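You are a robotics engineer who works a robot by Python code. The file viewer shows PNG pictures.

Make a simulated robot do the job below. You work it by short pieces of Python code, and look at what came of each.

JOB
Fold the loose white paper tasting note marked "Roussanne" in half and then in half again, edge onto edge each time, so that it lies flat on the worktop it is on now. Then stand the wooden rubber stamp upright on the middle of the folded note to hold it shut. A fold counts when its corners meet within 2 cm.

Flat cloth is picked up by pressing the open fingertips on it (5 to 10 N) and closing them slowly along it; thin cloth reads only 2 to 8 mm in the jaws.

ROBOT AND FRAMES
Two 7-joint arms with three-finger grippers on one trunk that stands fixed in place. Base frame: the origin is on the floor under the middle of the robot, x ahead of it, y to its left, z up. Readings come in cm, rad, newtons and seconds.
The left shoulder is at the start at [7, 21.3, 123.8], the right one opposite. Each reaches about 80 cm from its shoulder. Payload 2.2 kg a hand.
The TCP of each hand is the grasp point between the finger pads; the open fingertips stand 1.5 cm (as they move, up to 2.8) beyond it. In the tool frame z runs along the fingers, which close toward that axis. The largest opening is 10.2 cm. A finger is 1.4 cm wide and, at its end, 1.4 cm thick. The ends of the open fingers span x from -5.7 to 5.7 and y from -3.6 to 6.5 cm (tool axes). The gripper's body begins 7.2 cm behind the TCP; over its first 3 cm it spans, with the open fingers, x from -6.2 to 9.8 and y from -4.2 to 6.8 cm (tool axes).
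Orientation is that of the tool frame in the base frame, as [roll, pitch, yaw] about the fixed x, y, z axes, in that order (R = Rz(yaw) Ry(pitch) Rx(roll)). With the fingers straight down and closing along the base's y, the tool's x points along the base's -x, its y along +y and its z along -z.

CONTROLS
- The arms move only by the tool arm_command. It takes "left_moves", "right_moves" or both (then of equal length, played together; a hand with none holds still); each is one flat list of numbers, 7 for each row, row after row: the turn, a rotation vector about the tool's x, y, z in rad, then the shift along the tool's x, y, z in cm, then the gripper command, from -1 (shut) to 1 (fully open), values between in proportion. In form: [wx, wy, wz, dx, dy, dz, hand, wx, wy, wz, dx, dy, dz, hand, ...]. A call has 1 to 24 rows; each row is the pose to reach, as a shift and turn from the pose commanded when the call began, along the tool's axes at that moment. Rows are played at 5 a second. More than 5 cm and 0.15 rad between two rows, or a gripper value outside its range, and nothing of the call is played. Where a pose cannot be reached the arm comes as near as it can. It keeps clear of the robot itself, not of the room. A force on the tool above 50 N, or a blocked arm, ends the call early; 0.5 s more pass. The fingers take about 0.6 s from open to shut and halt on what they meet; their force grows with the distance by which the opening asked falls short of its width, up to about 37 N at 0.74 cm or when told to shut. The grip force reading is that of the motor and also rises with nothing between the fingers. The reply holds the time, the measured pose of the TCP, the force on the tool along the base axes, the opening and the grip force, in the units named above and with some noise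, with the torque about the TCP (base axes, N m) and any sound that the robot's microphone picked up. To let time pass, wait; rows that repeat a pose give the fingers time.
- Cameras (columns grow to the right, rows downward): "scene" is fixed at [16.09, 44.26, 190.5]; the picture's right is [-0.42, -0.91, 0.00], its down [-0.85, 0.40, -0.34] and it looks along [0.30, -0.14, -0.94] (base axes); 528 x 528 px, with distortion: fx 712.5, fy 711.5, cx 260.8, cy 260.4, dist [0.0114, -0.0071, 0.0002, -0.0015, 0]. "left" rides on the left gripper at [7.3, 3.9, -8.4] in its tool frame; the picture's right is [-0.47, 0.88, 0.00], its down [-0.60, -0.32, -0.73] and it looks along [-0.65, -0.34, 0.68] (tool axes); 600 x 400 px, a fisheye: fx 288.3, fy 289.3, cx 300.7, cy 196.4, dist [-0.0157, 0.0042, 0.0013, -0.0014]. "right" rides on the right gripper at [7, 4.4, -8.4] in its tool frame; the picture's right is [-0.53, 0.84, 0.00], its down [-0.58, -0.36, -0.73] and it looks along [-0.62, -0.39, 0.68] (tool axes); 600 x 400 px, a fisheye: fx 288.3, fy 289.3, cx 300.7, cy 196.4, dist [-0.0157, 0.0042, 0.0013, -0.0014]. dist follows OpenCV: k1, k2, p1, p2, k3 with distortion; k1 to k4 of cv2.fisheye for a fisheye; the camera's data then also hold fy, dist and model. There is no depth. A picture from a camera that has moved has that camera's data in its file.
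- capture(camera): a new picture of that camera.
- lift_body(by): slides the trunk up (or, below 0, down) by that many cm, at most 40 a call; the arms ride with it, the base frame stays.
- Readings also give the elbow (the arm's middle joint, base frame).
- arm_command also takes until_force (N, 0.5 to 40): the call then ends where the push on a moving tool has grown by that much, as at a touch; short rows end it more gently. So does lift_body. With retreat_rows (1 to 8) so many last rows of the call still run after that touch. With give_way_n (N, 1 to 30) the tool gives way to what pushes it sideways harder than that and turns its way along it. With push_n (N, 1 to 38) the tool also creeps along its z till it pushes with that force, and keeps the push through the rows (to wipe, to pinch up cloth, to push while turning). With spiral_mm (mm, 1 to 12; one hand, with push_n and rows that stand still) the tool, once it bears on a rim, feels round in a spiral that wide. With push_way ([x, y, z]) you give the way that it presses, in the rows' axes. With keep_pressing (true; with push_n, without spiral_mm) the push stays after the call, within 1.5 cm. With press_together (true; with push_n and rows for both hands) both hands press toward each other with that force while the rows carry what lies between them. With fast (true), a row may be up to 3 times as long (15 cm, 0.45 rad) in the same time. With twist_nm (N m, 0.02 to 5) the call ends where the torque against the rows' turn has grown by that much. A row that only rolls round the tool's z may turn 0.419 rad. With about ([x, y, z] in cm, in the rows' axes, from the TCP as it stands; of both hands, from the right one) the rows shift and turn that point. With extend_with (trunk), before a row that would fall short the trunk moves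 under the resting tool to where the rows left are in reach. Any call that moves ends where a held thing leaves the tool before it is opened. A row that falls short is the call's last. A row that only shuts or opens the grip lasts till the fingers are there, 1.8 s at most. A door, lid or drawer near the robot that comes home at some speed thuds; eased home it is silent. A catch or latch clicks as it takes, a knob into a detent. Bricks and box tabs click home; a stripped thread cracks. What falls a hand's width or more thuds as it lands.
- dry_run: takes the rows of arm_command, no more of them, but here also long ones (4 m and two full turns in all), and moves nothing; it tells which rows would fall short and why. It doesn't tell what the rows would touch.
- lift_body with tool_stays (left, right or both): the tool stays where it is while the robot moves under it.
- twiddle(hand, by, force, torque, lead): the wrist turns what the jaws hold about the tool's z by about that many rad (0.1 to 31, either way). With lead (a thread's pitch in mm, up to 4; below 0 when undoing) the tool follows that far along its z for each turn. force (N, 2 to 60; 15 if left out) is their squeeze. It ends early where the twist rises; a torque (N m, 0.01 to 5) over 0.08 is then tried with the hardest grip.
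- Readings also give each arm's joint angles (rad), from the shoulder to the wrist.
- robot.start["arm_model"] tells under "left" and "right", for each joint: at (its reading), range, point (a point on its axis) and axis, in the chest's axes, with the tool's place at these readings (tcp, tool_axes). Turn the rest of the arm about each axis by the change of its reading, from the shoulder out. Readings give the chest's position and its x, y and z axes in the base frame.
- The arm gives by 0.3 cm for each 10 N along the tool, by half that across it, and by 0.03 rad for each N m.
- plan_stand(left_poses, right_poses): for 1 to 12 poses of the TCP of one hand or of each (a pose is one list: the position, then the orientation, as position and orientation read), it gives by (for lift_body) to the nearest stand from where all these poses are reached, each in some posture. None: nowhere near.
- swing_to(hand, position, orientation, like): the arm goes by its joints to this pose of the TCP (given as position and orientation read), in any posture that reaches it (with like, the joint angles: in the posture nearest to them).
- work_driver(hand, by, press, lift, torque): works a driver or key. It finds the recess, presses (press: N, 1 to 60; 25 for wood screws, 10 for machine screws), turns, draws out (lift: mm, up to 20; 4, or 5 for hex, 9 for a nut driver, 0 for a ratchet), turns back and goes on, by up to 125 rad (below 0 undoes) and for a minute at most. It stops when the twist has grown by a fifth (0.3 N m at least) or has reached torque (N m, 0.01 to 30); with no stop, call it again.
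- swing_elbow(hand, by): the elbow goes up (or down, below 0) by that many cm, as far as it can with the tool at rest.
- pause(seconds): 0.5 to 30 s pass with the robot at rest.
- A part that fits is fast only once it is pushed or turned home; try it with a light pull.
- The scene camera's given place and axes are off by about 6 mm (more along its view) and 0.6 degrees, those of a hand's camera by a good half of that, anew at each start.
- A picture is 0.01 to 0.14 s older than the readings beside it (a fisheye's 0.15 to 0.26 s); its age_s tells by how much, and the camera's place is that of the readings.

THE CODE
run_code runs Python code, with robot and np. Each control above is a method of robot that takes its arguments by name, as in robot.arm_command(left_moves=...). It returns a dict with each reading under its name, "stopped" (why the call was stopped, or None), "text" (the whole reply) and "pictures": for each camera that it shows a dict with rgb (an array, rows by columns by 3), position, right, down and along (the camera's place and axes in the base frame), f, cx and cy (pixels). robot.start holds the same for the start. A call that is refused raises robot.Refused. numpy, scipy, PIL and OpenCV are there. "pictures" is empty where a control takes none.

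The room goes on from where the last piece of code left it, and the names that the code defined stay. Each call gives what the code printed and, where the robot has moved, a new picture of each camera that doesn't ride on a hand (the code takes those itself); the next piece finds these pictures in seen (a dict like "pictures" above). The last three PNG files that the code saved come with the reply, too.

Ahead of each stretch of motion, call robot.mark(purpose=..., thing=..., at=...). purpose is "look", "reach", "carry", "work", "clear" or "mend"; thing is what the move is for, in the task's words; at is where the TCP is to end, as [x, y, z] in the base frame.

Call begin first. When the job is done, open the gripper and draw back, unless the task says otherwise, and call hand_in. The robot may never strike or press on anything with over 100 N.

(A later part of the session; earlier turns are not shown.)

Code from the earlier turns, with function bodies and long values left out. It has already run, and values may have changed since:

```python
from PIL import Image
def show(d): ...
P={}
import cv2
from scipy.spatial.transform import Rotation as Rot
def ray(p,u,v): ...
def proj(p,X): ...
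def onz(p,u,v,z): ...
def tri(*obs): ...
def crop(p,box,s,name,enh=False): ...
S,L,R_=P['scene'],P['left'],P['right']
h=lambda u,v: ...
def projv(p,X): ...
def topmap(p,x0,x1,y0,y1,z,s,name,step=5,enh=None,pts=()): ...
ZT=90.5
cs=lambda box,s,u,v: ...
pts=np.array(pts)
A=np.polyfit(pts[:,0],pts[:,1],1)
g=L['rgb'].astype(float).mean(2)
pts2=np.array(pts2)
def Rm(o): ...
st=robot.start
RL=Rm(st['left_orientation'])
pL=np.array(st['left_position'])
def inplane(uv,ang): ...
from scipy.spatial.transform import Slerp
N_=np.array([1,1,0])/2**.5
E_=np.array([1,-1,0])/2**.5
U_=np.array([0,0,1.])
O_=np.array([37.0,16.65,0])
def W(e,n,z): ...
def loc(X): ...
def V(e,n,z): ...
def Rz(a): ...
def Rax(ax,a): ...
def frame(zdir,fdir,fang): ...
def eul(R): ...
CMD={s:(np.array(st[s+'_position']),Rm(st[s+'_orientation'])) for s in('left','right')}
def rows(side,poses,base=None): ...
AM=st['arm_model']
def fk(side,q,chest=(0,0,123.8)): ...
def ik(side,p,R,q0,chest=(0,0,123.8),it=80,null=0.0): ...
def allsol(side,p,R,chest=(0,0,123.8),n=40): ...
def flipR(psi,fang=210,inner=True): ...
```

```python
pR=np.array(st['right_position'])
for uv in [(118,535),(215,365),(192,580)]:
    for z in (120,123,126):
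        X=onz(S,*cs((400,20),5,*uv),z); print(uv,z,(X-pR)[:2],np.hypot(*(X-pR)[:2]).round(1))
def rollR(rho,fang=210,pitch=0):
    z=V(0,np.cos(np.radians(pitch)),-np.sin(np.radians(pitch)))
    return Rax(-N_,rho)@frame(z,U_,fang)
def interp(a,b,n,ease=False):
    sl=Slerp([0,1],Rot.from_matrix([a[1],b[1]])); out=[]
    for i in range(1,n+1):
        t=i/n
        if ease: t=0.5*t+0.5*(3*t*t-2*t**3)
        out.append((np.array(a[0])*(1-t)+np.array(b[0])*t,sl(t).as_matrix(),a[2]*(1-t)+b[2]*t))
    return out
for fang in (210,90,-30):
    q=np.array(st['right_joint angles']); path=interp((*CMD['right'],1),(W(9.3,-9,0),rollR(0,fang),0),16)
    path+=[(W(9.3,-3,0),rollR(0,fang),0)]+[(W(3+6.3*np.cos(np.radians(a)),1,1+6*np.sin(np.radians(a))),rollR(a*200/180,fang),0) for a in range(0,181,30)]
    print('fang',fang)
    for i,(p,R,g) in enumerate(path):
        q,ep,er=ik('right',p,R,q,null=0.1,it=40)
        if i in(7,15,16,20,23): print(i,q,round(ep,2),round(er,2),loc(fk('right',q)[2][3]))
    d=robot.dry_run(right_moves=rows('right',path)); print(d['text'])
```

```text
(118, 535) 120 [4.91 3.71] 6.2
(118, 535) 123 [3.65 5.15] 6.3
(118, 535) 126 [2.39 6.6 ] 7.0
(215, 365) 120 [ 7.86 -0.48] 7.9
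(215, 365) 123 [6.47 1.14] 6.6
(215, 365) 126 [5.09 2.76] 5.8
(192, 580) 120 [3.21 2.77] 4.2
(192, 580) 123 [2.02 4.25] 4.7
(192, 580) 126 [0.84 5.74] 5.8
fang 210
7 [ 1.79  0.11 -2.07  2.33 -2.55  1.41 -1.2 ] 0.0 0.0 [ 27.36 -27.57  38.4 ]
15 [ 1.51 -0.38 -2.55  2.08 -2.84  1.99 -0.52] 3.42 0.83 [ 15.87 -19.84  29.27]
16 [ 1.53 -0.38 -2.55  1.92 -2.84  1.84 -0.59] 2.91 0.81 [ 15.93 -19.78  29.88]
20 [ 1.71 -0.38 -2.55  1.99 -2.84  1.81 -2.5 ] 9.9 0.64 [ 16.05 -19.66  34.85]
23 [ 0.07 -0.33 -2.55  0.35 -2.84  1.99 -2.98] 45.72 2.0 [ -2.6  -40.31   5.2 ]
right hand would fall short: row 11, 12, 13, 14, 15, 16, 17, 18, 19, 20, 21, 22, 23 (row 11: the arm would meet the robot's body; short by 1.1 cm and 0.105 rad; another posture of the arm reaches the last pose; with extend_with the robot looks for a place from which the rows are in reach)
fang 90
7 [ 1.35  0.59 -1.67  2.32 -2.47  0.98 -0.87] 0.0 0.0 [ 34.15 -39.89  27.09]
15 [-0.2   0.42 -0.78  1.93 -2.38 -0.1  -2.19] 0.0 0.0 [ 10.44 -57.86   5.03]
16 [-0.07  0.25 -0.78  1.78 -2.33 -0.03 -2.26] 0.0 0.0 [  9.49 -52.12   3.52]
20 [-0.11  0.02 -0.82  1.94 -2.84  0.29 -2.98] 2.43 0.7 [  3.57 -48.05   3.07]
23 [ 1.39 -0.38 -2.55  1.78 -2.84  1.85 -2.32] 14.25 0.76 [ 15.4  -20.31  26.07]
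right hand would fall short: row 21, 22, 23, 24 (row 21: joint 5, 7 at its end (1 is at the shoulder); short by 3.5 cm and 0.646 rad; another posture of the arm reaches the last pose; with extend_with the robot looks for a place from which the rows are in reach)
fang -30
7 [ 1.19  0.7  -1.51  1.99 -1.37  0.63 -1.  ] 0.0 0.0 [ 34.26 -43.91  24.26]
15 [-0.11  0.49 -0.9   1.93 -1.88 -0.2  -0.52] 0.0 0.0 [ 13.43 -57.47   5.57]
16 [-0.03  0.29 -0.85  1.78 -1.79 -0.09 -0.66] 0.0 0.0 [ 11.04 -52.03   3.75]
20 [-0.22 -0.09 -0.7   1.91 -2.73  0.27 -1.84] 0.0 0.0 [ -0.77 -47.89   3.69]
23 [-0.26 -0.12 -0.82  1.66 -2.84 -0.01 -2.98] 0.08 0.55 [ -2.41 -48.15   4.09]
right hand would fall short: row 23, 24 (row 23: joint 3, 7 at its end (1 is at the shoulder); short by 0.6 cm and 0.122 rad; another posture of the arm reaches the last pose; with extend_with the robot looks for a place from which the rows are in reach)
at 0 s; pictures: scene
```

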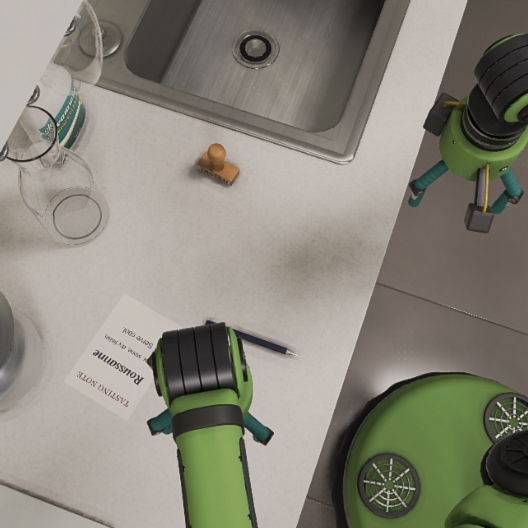

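```python
def ik_elbow(side,p,R,q0,chest,elb,it=100):
    q=np.array(q0,float); rg=np.array(AM[side]['range'])
    for k in range(it):
        pp,RR,pts,axs=fk(side,q,chest); e=np.r_[(p-pp)/20,Rot.from_matrix(R@RR.T).as_rotvec()]
        J=np.r_[np.cross(axs,pp-pts).T/20,axs.T]; Jp=J.T@np.linalg.inv(J@J.T+1e-4*np.eye(6)); dq=Jp@e
        Je=np.cross(axs,pts[3]-pts).T/20; Je[:,3:]=0; Nn=np.eye(7)-np.linalg.pinv(J)@J
        if k<it-8: dq+=0.3*Nn@Je.T@((elb-pts[3])/20)
        dq*=min(1,0.3/np.abs(dq).max()); q=np.clip(q+dq,rg[:,0]+0.02,rg[:,1]-0.02)
    return q,np.linalg.norm(e[:3])*20,np.linalg.norm(e[3:])
flip=[(W(9.3,-9,0),rollR(0),0),(W(9.3,-3,0),rollR(0),0)]+[(W(3+6.3*np.cos(np.radians(a)),1,1+6*np.sin(np.radians(a))),rollR(a*200/180),0) for a in range(0,181,30)]
for dz in (0,10):
  for elb in (W(25,-45,12),W(12,-50,10)):
    print('trunk',dz,loc(elb)); ch=(0,0,123.8+dz)
    q=np.array([0.3,0.7,-1.0,1.9,-1.6,0.5,1.3])
    for i,(p,R,g) in enumerate(flip):
        q,ep,er=ik_elbow('right',p,R,q,ch,elb)
        if i in(0,1,2,5,8): print(i,q,round(ep,2),round(er,2),loc(fk('right',q,ch)[2][3]))
# the arm's own choice, rolling the other way round
def viaR(n=15):
    out=[]; p0,R0=CMD['right']
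    for i in range(1,n+1):
        t=i/n; out.append((p0*(1-t)+W(9.3,-9,0)*t, Rax(E_,90*t)@Rz(-285*t)@R0,0))
    return out
path=viaR()+flip
print(Rot.from_matrix(path[14][1].T@path[15][1]).magnitude())
print(robot.dry_run(right_moves=rows('right',path))['text'])
```

```text
trunk 0 [ 25. -45.  12.]
0 [ 0.72  0.6  -1.93  1.93 -1.33 -0.96  1.53] 0.0 0.0 [ 27.91 -46.88  12.79]
1 [ 0.65  0.48 -1.73  1.78 -1.29 -0.79  1.49] 0.0 0.0 [ 25.56 -44.43  10.77]
2 [ 0.64  0.4  -1.62  1.7  -1.23 -0.7   1.44] 0.0 0.0 [ 24.14 -42.31  10.  ]
5 [ 0.63  0.31 -1.61  1.91 -0.95 -0.84 -0.7 ] 0.0 0.0 [ 22.53 -40.26   9.39]
8 [ 0.58  0.13 -1.78  1.66 -1.14 -0.95 -2.26] 0.0 0.0 [ 17.75 -37.58   7.58]
trunk 0 [ 12. -50.  10.]
0 [-0.05  0.52 -0.97  1.93 -1.78 -0.26  1.51] 0.0 0.0 [ 14.9  -57.13   5.91]
1 [ 0.05  0.36 -0.96  1.78 -1.61 -0.2   1.34] 0.0 0.0 [ 13.78 -51.64   4.34]
2 [ 0.13  0.25 -0.95  1.7  -1.36 -0.17  1.09] 0.0 0.0 [ 13.21 -47.91   3.96]
5 [ 0.15  0.21 -1.11  1.91 -0.83 -0.42 -1.24] 0.0 0.0 [ 12.38 -46.52   3.8 ]
8 [ 0.17  0.12 -1.32  1.66 -1.36 -0.53 -2.46] 0.0 0.0 [ 10.33 -44.66   3.56]
trunk 10 [ 25. -45.  12.]
0 [ 0.51  0.47 -1.83  1.47  1.48  0.93 -1.28] 0.0 0.0 [ 22.75 -46.68  18.33]
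1 [ 0.47  0.33 -1.65  1.31  1.4   0.78 -1.23] 0.0 0.0 [ 20.01 -43.87  16.96]
2 [ 0.47  0.25 -1.55  1.23  1.36  0.68 -1.21] 0.0 0.0 [ 18.52 -41.66  16.63]
5 [ 0.93  0.08 -2.22  1.54  2.13  1.21 -2.98] 0.05 0.25 [ 22.22 -31.74  23.89]
8 [ 0.87 -0.38 -2.55  0.93  2.49  1.63 -2.98] 11.26 1.72 [ 10.41 -25.3   23.89]
trunk 10 [ 12. -50.  10.]
0 [-0.1   0.34 -0.88  1.47  0.33  0.43 -0.69] 0.0 0.0 [ 10.67 -54.48  14.12]
1 [ 0.06  0.22 -0.95  1.31  0.43  0.41 -0.74] 0.0 0.0 [ 11.09 -48.8   13.5 ]
2 [ 0.13  0.13 -0.94  1.23  0.41  0.37 -0.72] 0.0 0.0 [ 10.69 -45.33  13.55]
5 [-0.05  0.06 -0.88  1.54  0.72  0.15 -2.98] 0.0 0.0 [  5.69 -47.55  13.01]
8 [-0.38 -0.38 -0.16  1.22 -1.34  0.67 -2.98] 8.02 0.42 [ -8.11 -45.34  16.44]
0.0028415887586787764
right hand would fall short: row 10, 11, 12, 13, 14, 15, 16, 17, 18, 19, 20, 21, 22, 23 (row 10: the arm would meet the robot's body; short by 0.1 cm and 0.524 rad; another posture of the arm reaches the last pose; with extend_with the robot looks for a place from which the rows are in reach)
at 0 s; pictures: scene
```

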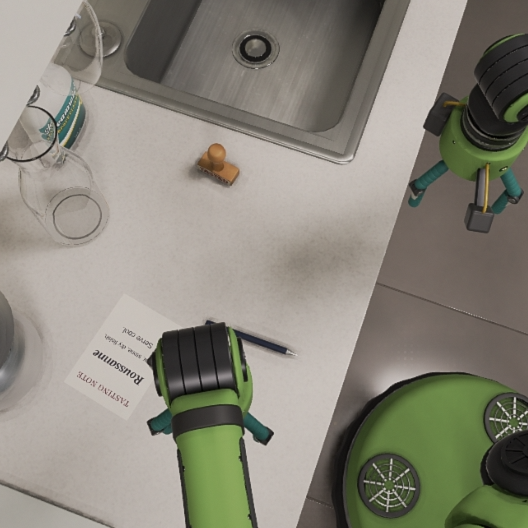

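```python
def handpts(gap):
    r=gap/2+0.7; zt=2.8-(6-np.sqrt(36-(r-2.07)**2)); pts=[]
    for a in (90,-30,210):
        c,s=np.cos(np.radians(a)),np.sin(np.radians(a))
        pts+=[(r*c,r*s,zt-0.7,0.7),(r*c,r*s,zt-2.8,0.7),((r+0.6)*c,(r+0.6)*s,zt-4.9,1.15),(3.3*c,3.3*s,-7.2,1.0)]
    pts+=[(0,0,-9,4.6),(0,0,-12,4.6),(0,0,-16,4.2),(0,0,-21.3,5.5),(7.6,4.3,-9.0,2.3),(-3.5,3.5,-11.5,2.6)]
    return np.array(pts)
def handw(p,R,gap):
    hp=handpts(gap); return hp[:,:3]@R.T+p, hp[:,3]
def table_clear(p,R,gap):
    X,r=handw(p,R,gap); Lc=np.array([loc(x) for x in X]); dn=np.maximum(-Lc[:,1],0); dz=np.maximum(Lc[:,2],0)
    return (np.hypot(dn,dz)-r).min()
q0=np.array(st['right_joint angles'])
pre=(W(9.3,-10,0.5),rollR(0))
q1,ep,er=ik_elbow('right',*pre,[0.72,0.6,-1.93,1.93,-1.33,-0.96,1.53],(0,0,123.8),W(25,-45,12)); print(q1)
for t in np.linspace(0,1,11):
    p,R,pts,_=fk('right',q0*(1-t)+q1*t); print(round(t,1),loc(p),R[:,2]@np.c_[E_,N_,U_],round(table_clear(p,R,10),1),loc(pts[3]))
# rows alternative: roll first (q7), pitch later
def viaR2(n,a):
    out=[]; p0,R0=CMD['right']
    for i in range(1,n+1):
        t=i/n; out.append((p0*(1-t)+pre[0]*t, Rax(E_,90*t**a)@Rz(-285*t)@R0,0))
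    return out
for a in (1.5,2,3):
    print(a,robot.dry_run(right_moves=rows('right',viaR2(15,a)+flip))['text'])
```

```text
[ 0.74  0.63 -1.96  1.97 -1.33 -0.99  1.52]
0.0 [ 9.71 -4.38 20.93] [-0. -0. -1.] 19.4 [ 26.07 -27.08  41.04]
0.1 [ 7.28 -2.62 16.67] [-0.22  0.09 -0.97] 14.1 [ 27.71 -27.78  37.69]
0.2 [ 4.88 -1.26 13.35] [-0.41  0.2  -0.89] 9.8 [ 29.02 -28.81  34.28]
0.3 [ 2.85 -0.27 10.86] [-0.56  0.31 -0.77] 7.1 [ 29.98 -30.18  30.89]
0.4 [1.45 0.33 9.04] [-0.66  0.43 -0.62] 5.8 [ 30.61 -31.88  27.59]
0.5 [0.86 0.48 7.65] [-0.69  0.56 -0.45] 3.7 [ 30.91 -33.87  24.45]
0.6 [1.15 0.08 6.45] [-0.66  0.69 -0.3 ] 1.0 [ 30.9  -36.15  21.55]
0.7 [ 2.31 -1.    5.24] [-0.56  0.81 -0.17] -0.2 [ 30.61 -38.68  18.93]
0.8 [ 4.21 -2.94  3.86] [-0.41  0.91 -0.07] 2.3 [ 30.07 -41.41  16.66]
0.9 [ 6.62 -5.9   2.26] [-0.22  0.98 -0.01] 3.4 [ 29.32 -44.3   14.78]
1.0 [  9.3 -10.    0.5] [ 0.  1. -0.] 8.4 [ 28.4  -47.3   13.32]
1.5 right hand would fall short: row 10, 11, 12, 13, 14, 15, 16, 17, 18, 19, 20, 21, 22, 23 (row 10: joint 5, 7 at its end (1 is at the shoulder); short by 0.1 cm and 0.262 rad; another posture of the arm reaches the last pose; with extend_with the robot looks for a place from which the rows are in reach)
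2 right hand would fall short: row 11, 12, 13, 14, 15, 16, 17, 18, 19, 20, 21, 22, 23 (row 11: joint 5, 7 at its end (1 is at the shoulder); short by 0.9 cm and 0.209 rad; another posture of the arm reaches the last pose; with extend_with the robot looks for a place from which the rows are in reach)
3 right hand would fall short: row 13, 14, 15, 16, 17, 18, 19, 20, 21, 22, 23 (row 13: joint 5, 7 at its end (1 is at the shoulder); short by 1.7 cm and 0.471 rad; another posture of the arm reaches the last pose; with extend_with the robot looks for a place from which the rows are in reach)
at 0 s; pictures: scene
```

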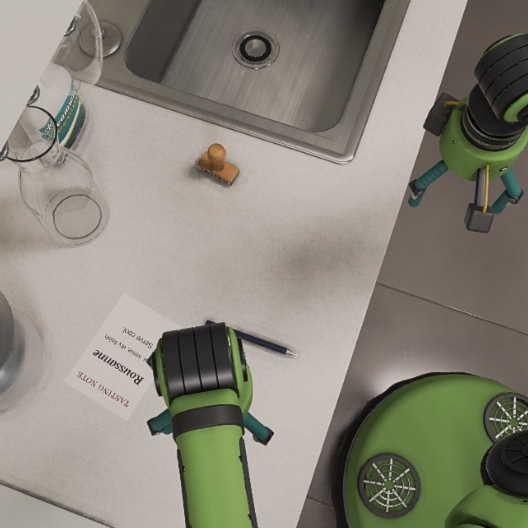

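```python
pre=(W(9.3,-10,0.5),rollR(0))
def viaJ(n,g1=0.0):
    out=[]
    for i in range(1,n+1):
        t=i/n; p,R,_,_=fk('right',q0*(1-t)+q1*t); pp=CMD['right'][0]*(1-t)+pre[0]*t
        out.append((pp,R if i<n else pre[1],1+(g1-1)*t))
    return out
pj=viaJ(12)
print([round(table_clear(p,R,(g+1)*5.1),1) for p,R,g in pj])
print(robot.dry_run(right_moves=rows('right',pj+flip))['text'])
pj=viaJ(24); print([round(Rot.from_matrix(a[1].T@b[1]).magnitude(),2) for a,b in zip(pj,pj[1:])])
for tgt in [(11,-13,4),(11,-14,3),(10,-13,5)]:
    qq,ep,er=ik_elbow('right',W(*tgt),rollR(0),q1,(0,0,123.8),W(25,-45,12))
    print(tgt,qq,[round(table_clear(*fk('right',q0*(1-t)+qq*t)[:2],10),1) for t in np.linspace(0,1,11)])
```

```text
[np.float64(17.2), np.float64(15.2), np.float64(13.8), np.float64(12.6), np.float64(10.1), np.float64(8.1), np.float64(6.9), np.float64(6.6), np.float64(6.9), np.float64(6.7), np.float64(6.5), np.float64(7.3)]
right hand would fall short: row 9, 10, 11, 12, 13, 14, 15, 16, 17, 18, 19 (row 9: the arm would meet the robot's body; short by 0.4 cm and 1.449 rad; another posture of the arm reaches the last pose; with extend_with the robot looks for a place from which the rows are in reach)
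[0.18, 0.18, 0.18, 0.19, 0.19, 0.19, 0.19, 0.2, 0.2, 0.2, 0.2, 0.2, 0.2, 0.2, 0.2, 0.2, 0.2, 0.2, 0.2, 0.2, 0.2, 0.19, 0.19]
(11, -13, 4) [ 0.82  0.77 -2.03  2.15 -1.32 -1.    1.49] [np.float64(19.4), np.float64(14.3), np.float64(10.2), np.float64(7.9), np.float64(7.2), np.float64(4.5), np.float64(2.3), np.float64(2.8), np.float64(5.4), np.float64(7.5), np.float64(11.5)]
(11, -14, 3) [ 0.85  0.76 -2.11  2.13 -1.35 -1.06  1.53] [np.float64(19.4), np.float64(14.2), np.float64(9.9), np.float64(7.4), np.float64(6.5), np.float64(3.5), np.float64(1.2), np.float64(3.0), np.float64(6.0), np.float64(7.6), np.float64(12.4)]
(10, -13, 5) [ 0.81  0.76 -2.02  2.19 -1.28 -1.01  1.42] [np.float64(19.4), np.float64(14.3), np.float64(10.3), np.float64(8.2), np.float64(7.7), np.float64(5.1), np.float64(3.1), np.float64(3.5), np.float64(5.8), np.float64(8.2), np.float64(11.6)]
at 0 s; pictures: scene
```

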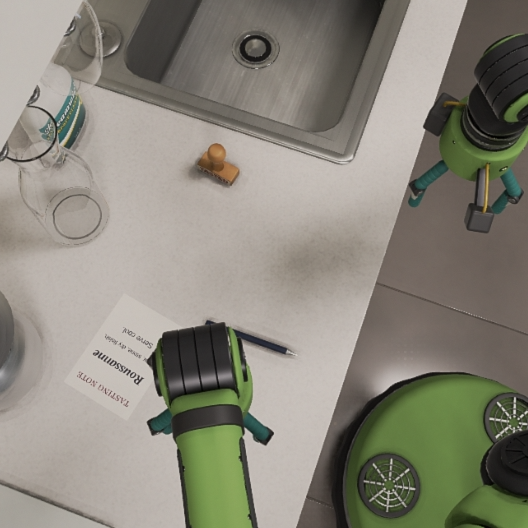

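```python
def G(gap): return float(np.clip(2*gap/10.2-1,-1,1))
def tipz(gap):
    r=gap/2+0.7; return 2.8-(6-np.sqrt(36-(r-2.07)**2))
LAST={}
def rep(r,sides=('left','right')):
    LAST['r']=r
    print('t',r['time'],'stopped',r['stopped'])
    for s in sides:
        print(s,'loc',loc(r[s+'_position']),'F',r[s+'_force'],'M',r[s+'_moment'],'gap',r[s+'_finger_gap'],'gf',r[s+'_finger_force'],'q',r[s+'_joint angles'],'elb',loc(r[s+'_elbow']))
def meas(r,s): return np.array(r[s+'_position']),Rm(r[s+'_orientation'])
GR={'left':1.0,'right':1.0}
def go(left=None,right=None,**kw):
    a={}
    if left: a['left_moves']=rows('left',left)
    if right: a['right_moves']=rows('right',right)
    r=robot.arm_command(**a,**kw)
    for s,ps in(('left',left),('right',right)):
        if ps:
            GR[s]=ps[-1][2]
            if r['stopped'] or 'push_n' in kw or 'give_way_n' in kw: CMD[s]=meas(r,s)
            else: CMD[s]=(np.array(ps[-1][0]),ps[-1][1])
    rep(r,[s for s,ps in(('left',left),('right',right)) if ps]); return r
def cur(s): return (CMD[s][0],CMD[s][1],GR[s])
def cap(*cams):
    out=[]
    for c in cams:
        p=robot.capture(camera=c)['pictures'][c]; P[c]=p; out.append(p)
        im=Image.fromarray(p['rgb']); im.resize((im.width*2,im.height*2),Image.LANCZOS).save(f'{c}.png')
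    return out
tg=W(10,-14,7); qq,ep,er=ik_elbow('right',tg,rollR(0),q1,(0,0,123.8),W(25,-45,14))
cl=[round(float(table_clear(*fk('right',q0*(1-t)+qq*t)[:2],10)),1) for t in np.linspace(0,1,11)]; print(qq,cl)
assert min(cl)>4
robot.mark(purpose='reach',thing='tasting note',at=list(map(float,tg)))
r=robot.swing_to(hand='right',position=list(map(float,tg)),orientation=eul(rollR(0)),like=list(map(float,qq)))
rep(r); CMD['right']=(tg,rollR(0))
# left: above the note
C0=np.array([43.65,52.55,ZT]); a0=np.radians(34.5); w0=np.array([np.cos(a0),np.sin(a0),0]); u0=np.array([np.sin(a0),-np.cos(a0),0])
gapS=4.2
RLs=frame(-U_,-w0,-30)
pLs=C0+w0*2.0+U_*(tipz(gapS)+2.5)
a=cur('left'); n=9; path=[]
for i,(p,R,g) in enumerate(interp(a,(pLs,RLs,G(gapS)),n,True)):
    t=(i+1)/n; path.append((p+U_*2.5*np.sin(np.pi*t),R,g))
robot.mark(purpose='reach',thing='tasting note',at=list(map(float,pLs-U_*2.5)))
r=go(left=path)
L1,R1=cap('left','right')
```

```text
[ 0.9   0.78 -2.1   2.28 -1.25 -1.07  1.39] [19.4, 14.3, 10.5, 8.6, 8.0, 5.7, 4.3, 5.1, 7.4, 10.0, 13.1]
t 4.0 stopped None
left loc [-25.46  13.56  20.52] F [-0.3, 0.1, -0.5] M [0.0, -0.03, -0.03] gap 10.01 gf 0.1 q [0.672, 2.053, -0.637, 2.154, 1.932, -1.443, 0.265] elb [-48.27  -2.41  44.37]
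right loc [ 10.01 -14.01   7.11] F [-0.8, 1.1, -0.9] M [0.03, -0.01, 0.0] gap 9.95 gf 0.0 q [0.859, 0.796, -2.053, 2.283, -1.253, -1.037, 1.382] elb [ 31.16 -50.26  17.08]
t 6.6 stopped None
left loc [-20.13  32.02   5.25] F [0.3, -0.1, -0.1] M [0.0, -0.02, 0.0] gap 3.93 gf 0.1 q [0.693, 1.108, -0.445, 1.232, 1.138, -1.723, -0.045] elb [-35.38   8.74  23.68]
at 7 s; pictures: scene, left.png, right.png
```

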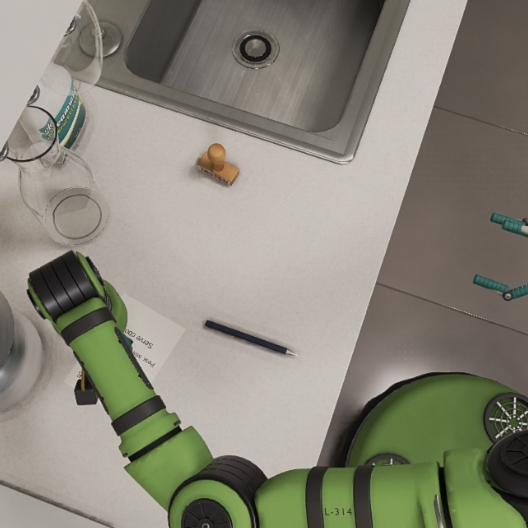

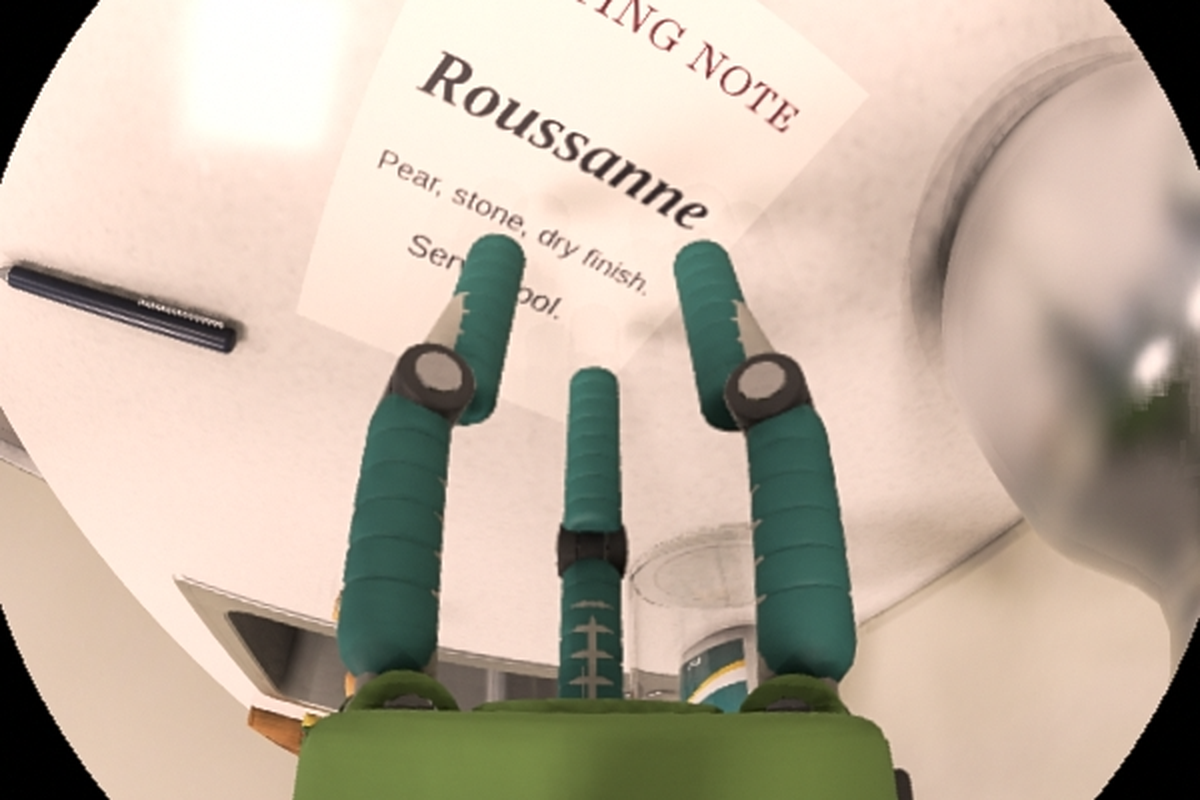

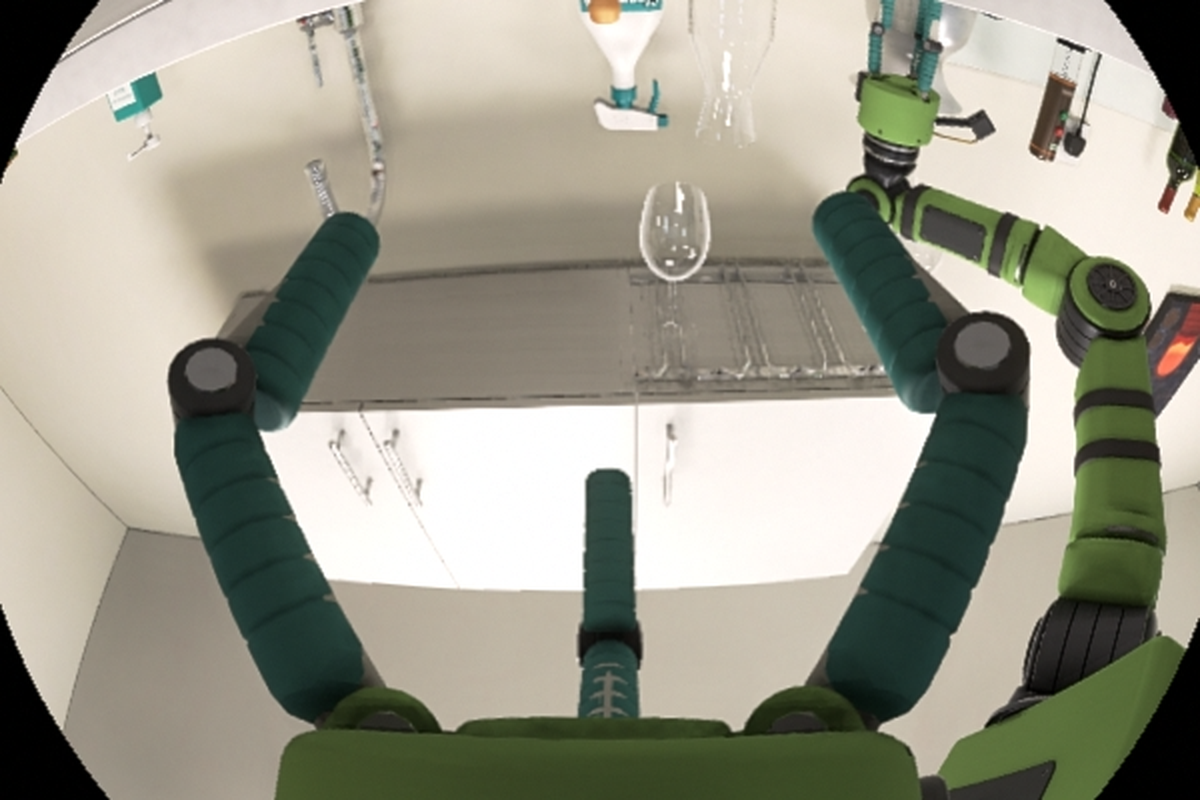

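```python
S1=seen['scene']
X,e=tri((S,*h(150,125)),(R1,*h(675,215))); print('glass',loc(X),e)
for n in (30,40,50):
    o,d=ray(R1,*h(675,182)); t=(n-loc(o)[1])/(d@N_); print(n,loc(o+t*d))
    o,d=ray(R1,*h(925,240)); t=(n-loc(o)[1])/(d@N_); print(n,loc(o+t*d))
for nm,a,b in [('TR',cs((330,40),6,900,373),h(869,93)),('BL',cs((330,40),6,118,645),h(297,312))]:
    print(nm,tri((L,*a),(L1,*b)),onz(L1,*b,ZT))
print('pen end',loc(onz(L1,*h(234,340),ZT+0.45)))
topmap(L1,30,62,36,68,ZT,30,'a.png',step=2); crop(R1,(280,0,520,180),4,'b.png')
```

```text
glass [ 2.41 39.81 33.8 ] [0.05, 0.05]
30 [ 3.62 30.   24.37]
30 [-26.24  30.    30.21]
40 [ 2.47 40.   29.3 ]
40 [-33.11  40.    36.26]
50 [ 1.33 50.   34.23]
50 [-39.97  50.    42.31]
TR (array([43.94, 61.59, 90.33]), [0.07, 0.07]) [43.88 61.46 90.5 ]
BL (array([43.45, 43.3 , 90.72]), [0.08, 0.08]) [43.62 43.01 90.5 ]
pen end [-12.22  20.88   0.45]
at 7 s; pictures: a.png, b.png
```

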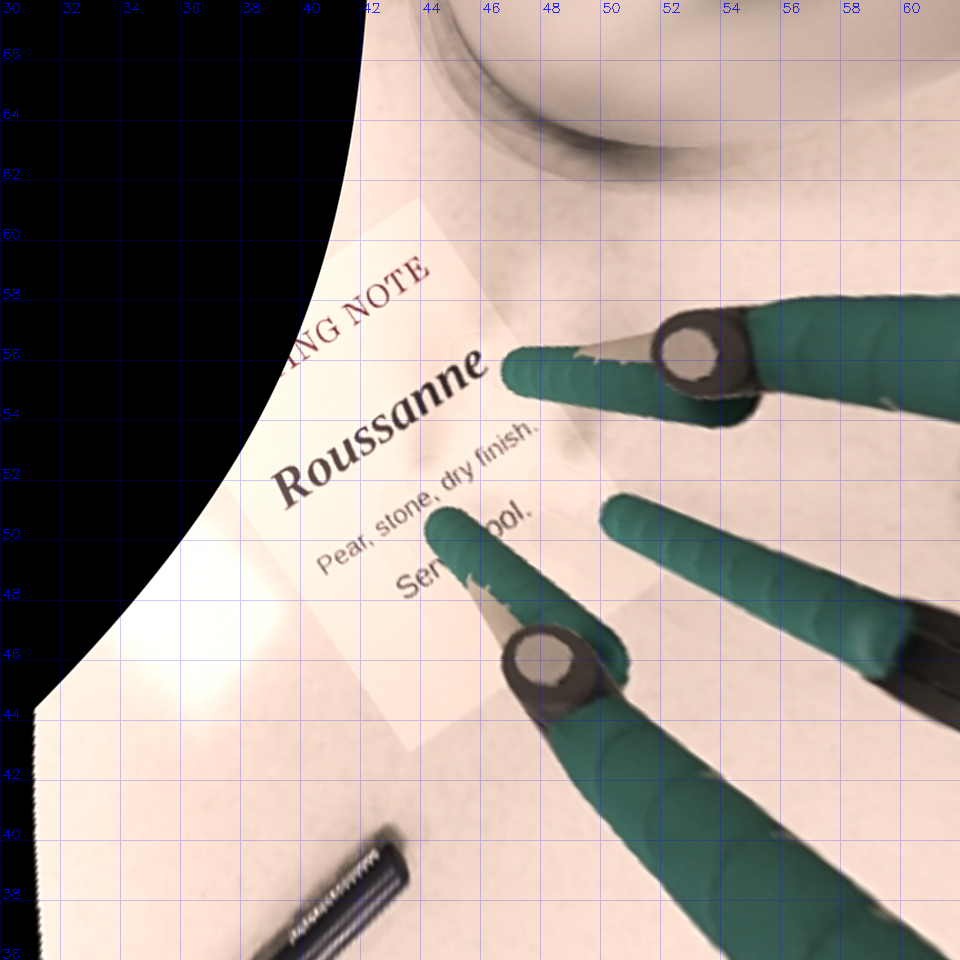

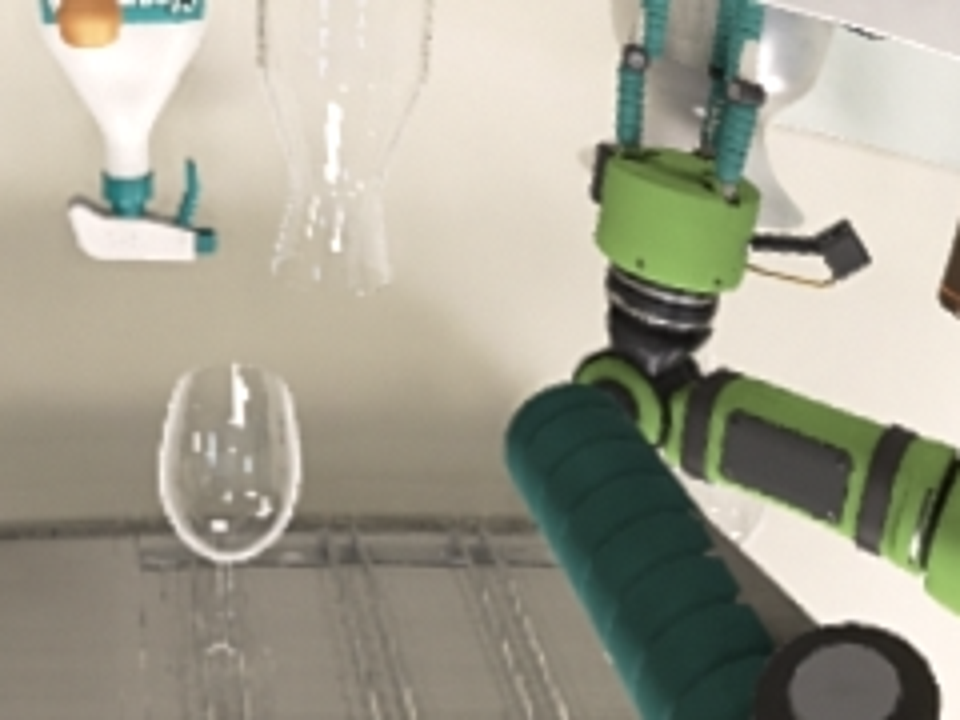

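```python
p,R,g=cur('left')
robot.mark(purpose='reach',thing='tasting note',at=list(map(float,p-U_*2.5)))
r=go(left=[(p-U_*d,R,g) for d in (0.5,1.0,1.4,1.7,1.95,2.15,2.35,2.5,2.65,2.8,2.95,3.1,3.25,3.4)],until_force=2.5)
print(r['text'])
L2,=cap('left')
```

```text
t 8.5 stopped stopped in row 7 (left hand): the force on the tool changed by as much as was asked; the commanded pose now lies on the row's line, as far along as the tool got
left loc [-20.29  32.18   3.36] F [-0.4, -1.1, 0.9] M [0.02, -0.01, 0.05] gap 3.93 gf 0.1 q [0.654, 1.098, -0.447, 1.216, 1.131, -1.676, -0.045] elb [-35.09   8.49  22.74]
time: 8.5
left_position: [45.41, 53.75, 93.86]
left_orientation: [-3.139, 0.001, -3.06]
left_force: [-0.4, -1.1, 0.9]
left_moment: [0.02, -0.01, 0.05]
left_finger_gap: 3.93
left_finger_force: 0.1
left_joint angles: [0.654, 1.098, -0.447, 1.216, 1.131, -1.676, -0.045]
left_elbow: [18.19, 47.47, 113.24]
right_position: [34.22, -0.32, 97.59]
right_orientation: [-1.567, 1.047, -0.783]
right_force: [-0.7, 0.2, 0.5]
right_moment: [0.0, 0.02, 0.03]
right_finger_gap: 9.95
right_finger_force: 0.1
right_joint angles: [0.857, 0.792, -2.051, 2.281, -1.253, -1.037, 1.379]
right_elbow: [23.47, -41.14, 107.92]
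left joints allow a turn about the tool's z of: [2.967, -3.316]
trunk travel left (down, up): [-77.5, 16.5]
chest position: [0.03, 0.03, 123.79]
chest axes: [[1.0, 0.0, 0.0], [0.0, 1.0, 0.0], [0.0, 0.0, 1.0]]
stopped in row 7 (left hand): the force on the tool changed by as much as was asked; the commanded pose now lies on the row's line, as far along as the tool got
at 9 s; pictures: scene, left.png
```

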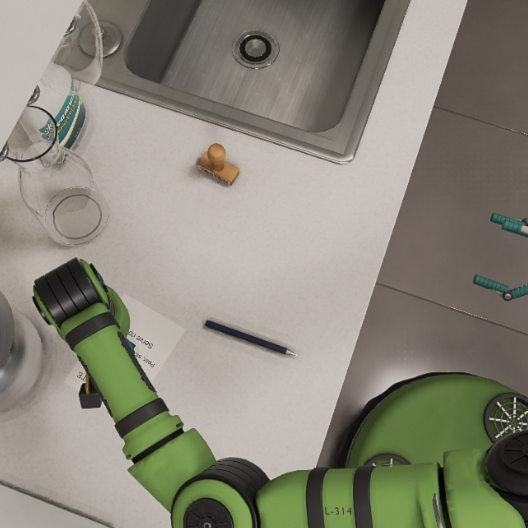

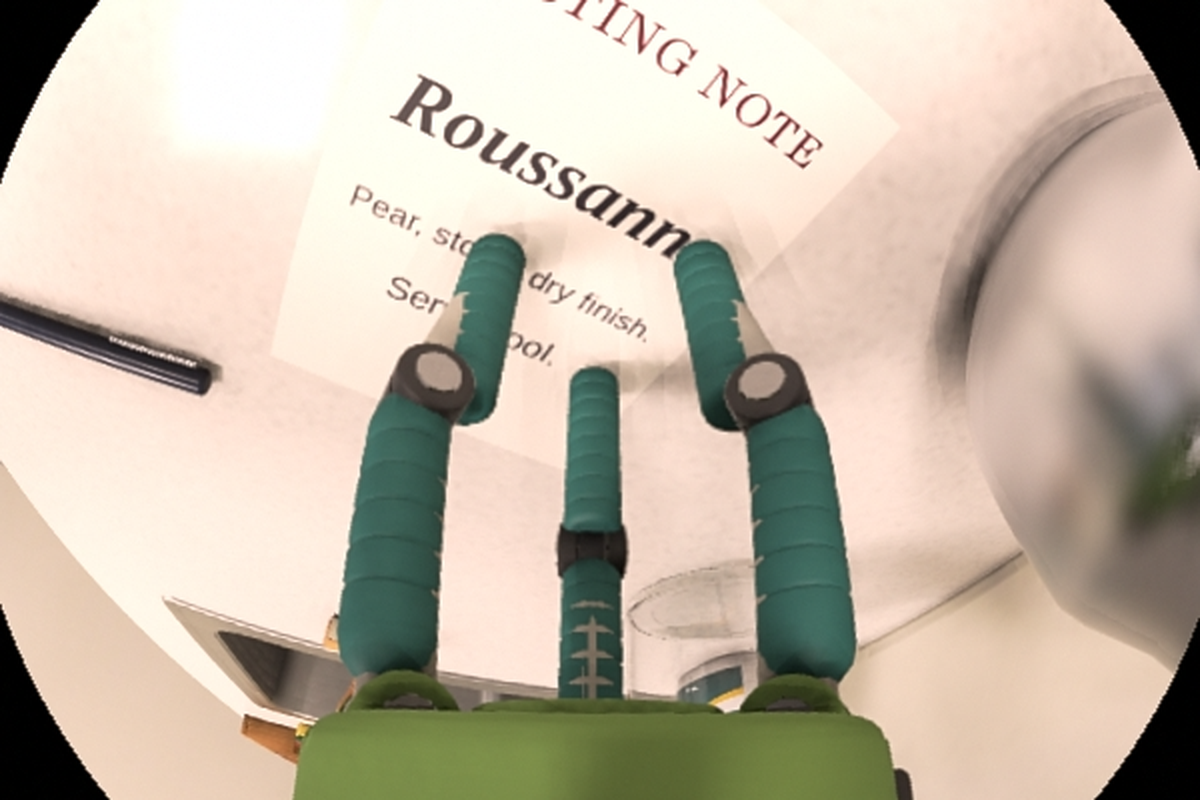

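```python
from scipy.interpolate import CubicSpline
ZT=90.8
CMD['left']=(np.array([pLs[0],pLs[1],93.86]),RLs)
c0=loc(C0); print(c0)
wp=np.array([[c0[0],c0[1],-10.5],[-12,29.7,-8],[-5.3,28.7,-5],[-1.9,24.8,-2],[-1.4,19,0],[0.2,12,0],[2.4,5.5,0],[3,2.2,0]])
sd=np.r_[0,np.cumsum(np.linalg.norm(np.diff(wp[:,:2],axis=0),axis=1))]; sp=CubicSpline(sd,wp,bc_type='natural'); print(sd[-1])
def slidepose(s,z):
    e,n,a=sp(s); Rr=Rz(a+10.5); c=W(e,n,0); p=c+Rr@(w0*2.0); p[2]=z; return (p,Rr@RLs,GR['left'])
for s in np.linspace(0,sd[-1],16):
    e,n,a=sp(s); ca,sa=np.cos(np.radians(a)),np.sin(np.radians(a))
    def dist(q):
        d=np.array(q)-[e,n]; u=d@[ca,sa]; w=d@[-sa,ca]; return np.hypot(max(abs(u)-7.45,0),max(abs(w)-5.3,0))
    hp=loc(slidepose(s,93.8)[0])
    print(round(s,1),sp(s),'pen',round(min(dist((-12.4,nn)) for nn in np.linspace(7,21,15))-0.5,1),'stamp',round(min(dist((8.6,26)),dist((9.9,31.6))),1),'carafe',round(np.hypot(hp[0]+3.9,hp[1]-45.6),1))
path=[slidepose(s,93.86) for s in (0,0.4,1.3,2.6,4.0,5.4,6.8,8.0)]
robot.mark(purpose='carry',thing='tasting note',at=list(map(float,slidepose(sd[-1],93.8)[0])))
r=go(left=path,push_n=4)
print(r['text'].split('\n')[-1])
L3,=cap('left')
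```

```text
[-20.68  30.09  -0.3 ]
43.85805855554591
0.0 [-20.68  30.09 -10.5 ] pen 2.7 stamp 22.1 carafe 21.3
2.9 [-17.8   29.91  -9.74] pen 2.1 stamp 19.2 carafe 19.3
5.8 [-14.88  29.77  -8.92] pen 2.5 stamp 16.3 carafe 17.5
8.8 [-11.92  29.7   -7.97] pen 2.9 stamp 13.4 carafe 15.9
11.7 [-8.92 29.62 -6.84] pen 3.2 stamp 10.4 carafe 14.8
14.6 [-6.07 29.05 -5.46] pen 2.8 stamp 7.4 carafe 14.7
17.5 [-3.61 27.44 -3.78] pen 1.4 stamp 4.8 carafe 16.2
20.5 [-1.96 24.96 -2.09] pen 2.3 stamp 3.1 carafe 18.7
23.4 [-1.45 22.11 -0.79] pen 2.9 stamp 2.5 carafe 21.6
26.3 [-1.41 19.15 -0.02] pen 3.0 stamp 3.0 carafe 24.6
29.2 [-1.03 16.24  0.18] pen 3.4 stamp 5.0 carafe 27.5
32.2 [-0.28 13.41  0.07] pen 4.2 stamp 7.4 carafe 30.4
35.1 [ 0.7  10.64 -0.04] pen 5.1 stamp 10.1 carafe 33.3
38.0 [ 1.7   7.88 -0.03] pen 6.1 stamp 12.8 carafe 36.2
40.9 [2.5  5.08 0.  ] pen 6.9 stamp 15.6 carafe 39.0
43.9 [3.  2.2 0. ] pen 7.4 stamp 18.5 carafe 42.0
t 10.8 stopped None
left loc [-12.48  31.67   3.03] F [-0.5, 1.7, 3.0] M [0.03, 0.01, 0.0] gap 3.93 gf 0.1 q [0.822, 0.911, -0.527, 1.15, 1.005, -1.731, 0.073] elb [-29.37   9.6   21.59]
chest axes: [[1.0, 0.0, 0.0006], [0.0, 1.0, 0.0001], [-0.0006, -0.0001, 1.0]]
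at 11 s; pictures: scene, left.png
```

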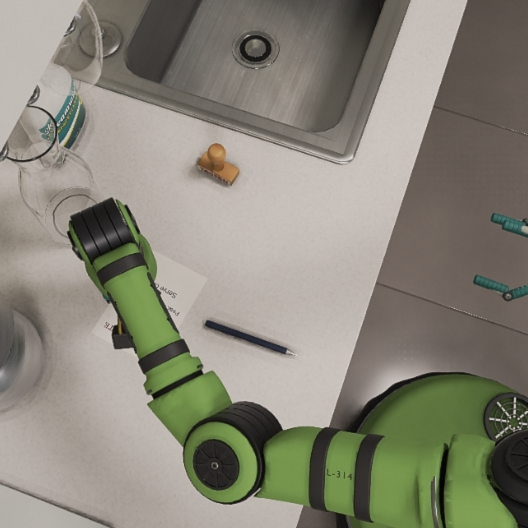

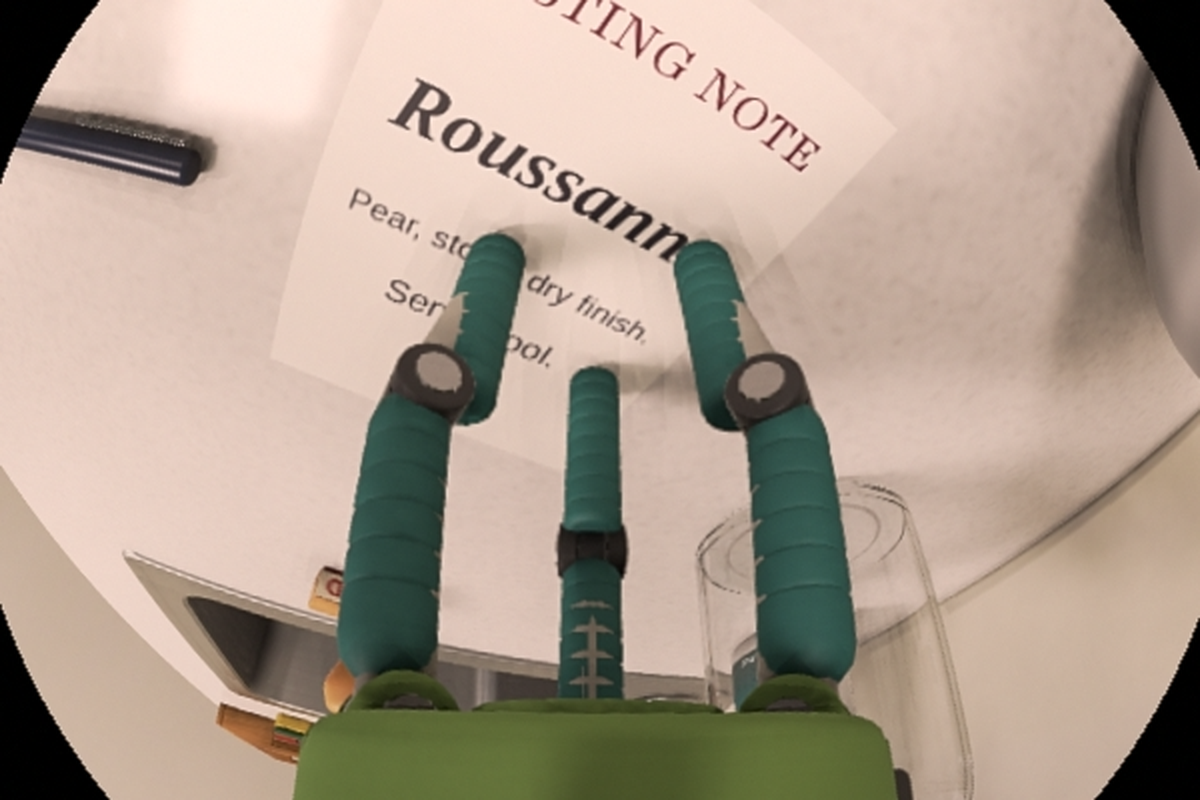

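```python
z=CMD['left'][0][2]; CMD['left']=slidepose(8.0,z)[:2]
ss=np.r_[8.7,np.linspace(10.2,sd[-1]-2.0,19),sd[-1]-0.7,sd[-1]]
path=[slidepose(s,z) for s in ss]
print(robot.dry_run(left_moves=rows('left',path))['text'])
r=go(left=path,push_n=4)
z=CMD['left'][0][2]; CMD['left']=slidepose(sd[-1],z)[:2]
L4,R4=cap('left','right')
```

```text
every row is in reach
t 16.0 stopped None
left loc [3.19 4.15 2.94] F [0.8, 0.9, 4.6] M [0.0, 0.02, -0.02] gap 3.93 gf 0.1 q [0.649, 0.578, -0.684, 1.993, 0.935, -2.037, 1.173] elb [-22.66   5.18  13.41]
at 16 s; pictures: scene, left.png, right.png
```

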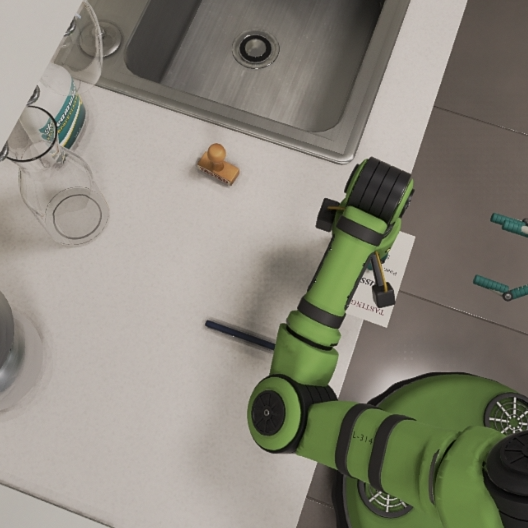

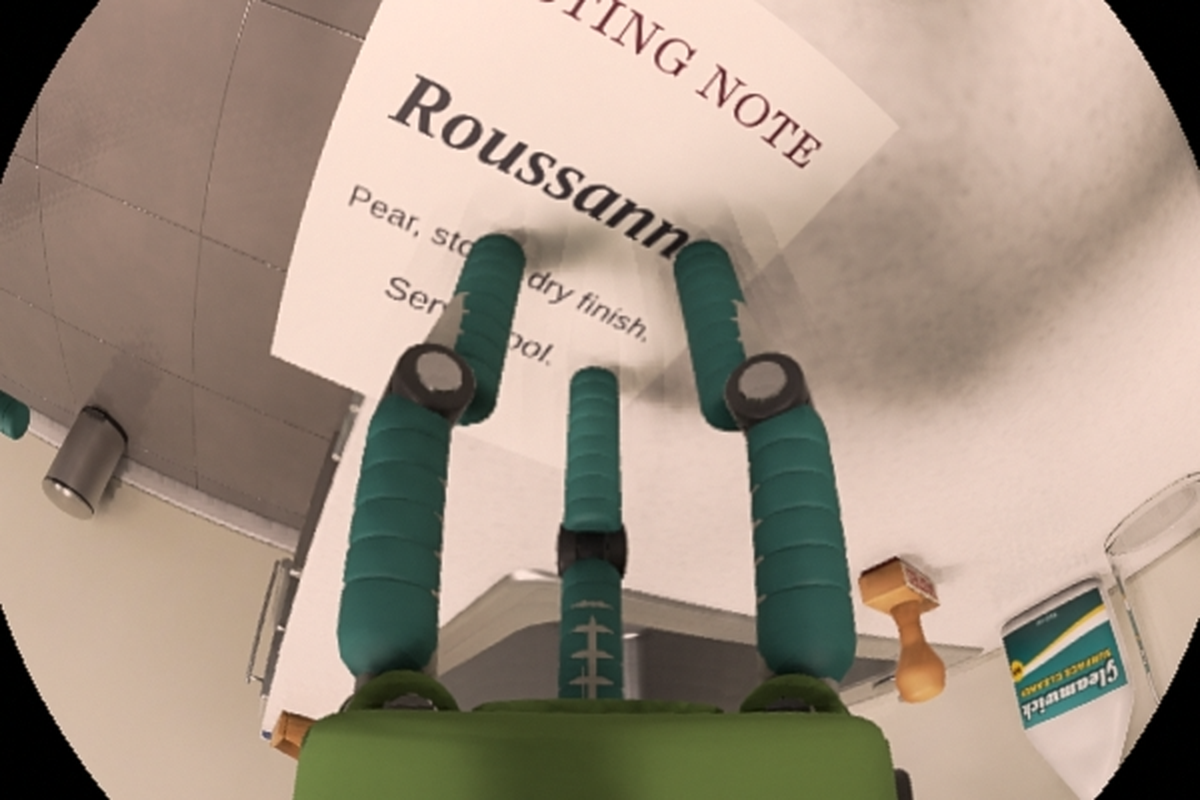

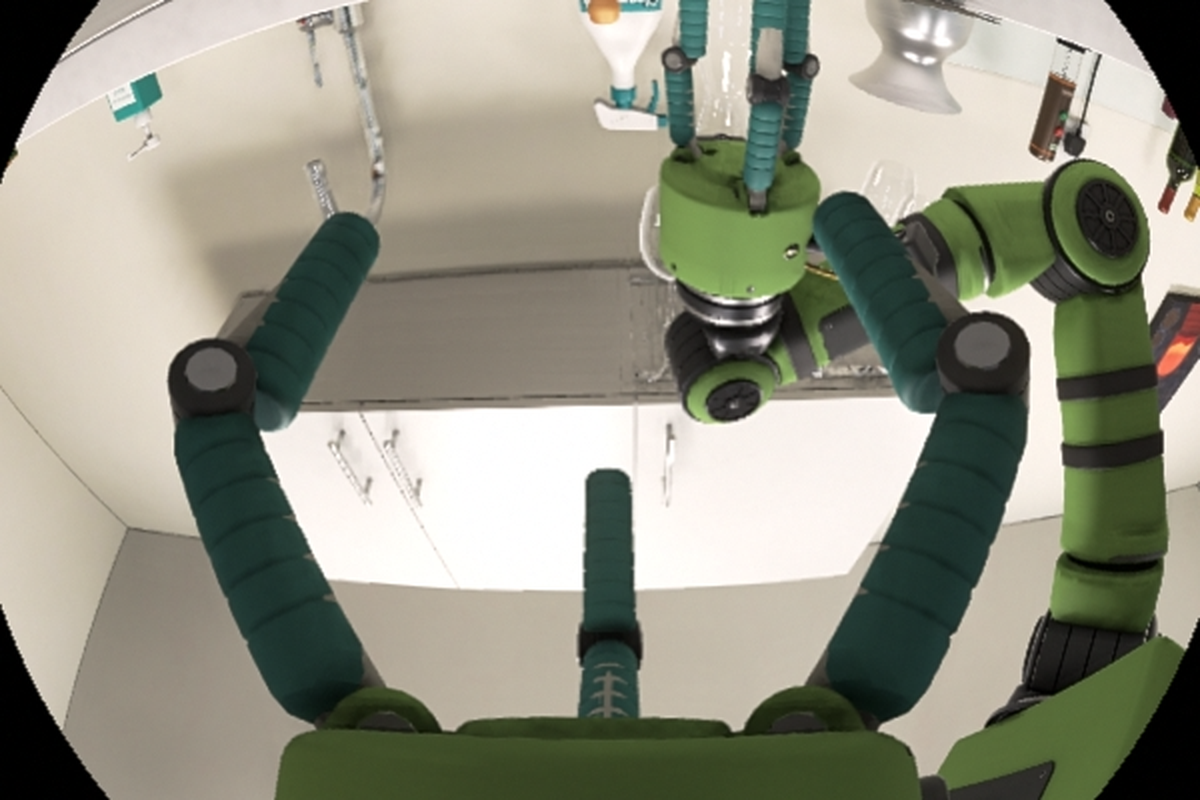

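```python
def locmap(p,e0,e1,n0,n1,z,s,name,step=1,enh=None,pts=()):
    es=e0+np.arange(int((e1-e0)*s))/s; ns=n1-np.arange(int((n1-n0)*s))/s
    Eg,Ng=np.meshgrid(es,ns); Wd=O_+Eg[...,None]*E_+Ng[...,None]*N_+(ZT+z)*U_
    u,v=projv(p,Wd)
    im=cv2.remap(p['rgb'],u.astype(np.float32),v.astype(np.float32),cv2.INTER_CUBIC)
    if enh:
        g=im.astype(float); lo,hi=enh; im=np.clip((g-lo)/(hi-lo)*255,0,255).astype(np.uint8)
    im=np.ascontiguousarray(im); ov=im.copy()
    for x in np.arange(np.ceil(e0/step)*step,e1,step):
        cv2.line(ov,(int((x-e0)*s),0),(int((x-e0)*s),im.shape[0]),(0,0,255),1)
    for y in np.arange(np.ceil(n0/step)*step,n1,step):
        cv2.line(ov,(0,int((n1-y)*s)),(im.shape[1],int((n1-y)*s)),(0,0,255),1)
    im=cv2.addWeighted(im,0.85,ov,0.15,0)
    for x in np.arange(np.ceil(e0/step)*step,e1,step): cv2.putText(im,f'{x:g}',(int((x-e0)*s)+2,12),0,0.42,(0,0,255),1)
    for y in np.arange(np.ceil(n0/step)*step,n1,step): cv2.putText(im,f'{y:g}',(2,int((n1-y)*s)-2),0,0.42,(0,0,255),1)
    for q in pts: cv2.circle(im,(int((q[0]-e0)*s),int((n1-q[1])*s)),4,(255,0,0),1)
    Image.fromarray(im).save(name); return im
S4=seen['scene']
locmap(L4,-7,15,-6,10,0.1,50,'a.png',enh=(90,250)); locmap(S4,-7,15,-6,10,0.1,50,'b.png',enh=(90,220))
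crop(L4,(120,150,220,260),9,'c.png')
print('BL',loc(onz(L4,*h(271,354),ZT+0.1)),'TR',loc(onz(L4,*h(899,126),ZT+0.1)),'BR',loc(onz(L4,*h(562,470),ZT+0.1)))
print('scene',loc(onz(S4,415,236,ZT+0.1)),loc(onz(S4,387,327,ZT+0.1)))
for uv in [(338,460),(320,510),(300,570),(280,660)]: print('edge',loc(onz(L4,*h(*uv),ZT)))
```

```text
BL [10.21 -3.19  0.1 ] TR [-4.38  7.17  0.1 ] BR [10.28  7.12  0.1 ]
scene [10.63 -3.5   0.1 ] [-4.31 -3.6   0.1 ]
edge [14.6   0.02  0.  ]
edge [19.01 -0.01  0.  ]
edge [26.95 -0.06  0.  ]
edge [52.98  0.34  0.  ]
at 16 s; pictures: a.png, b.png, c.png
```

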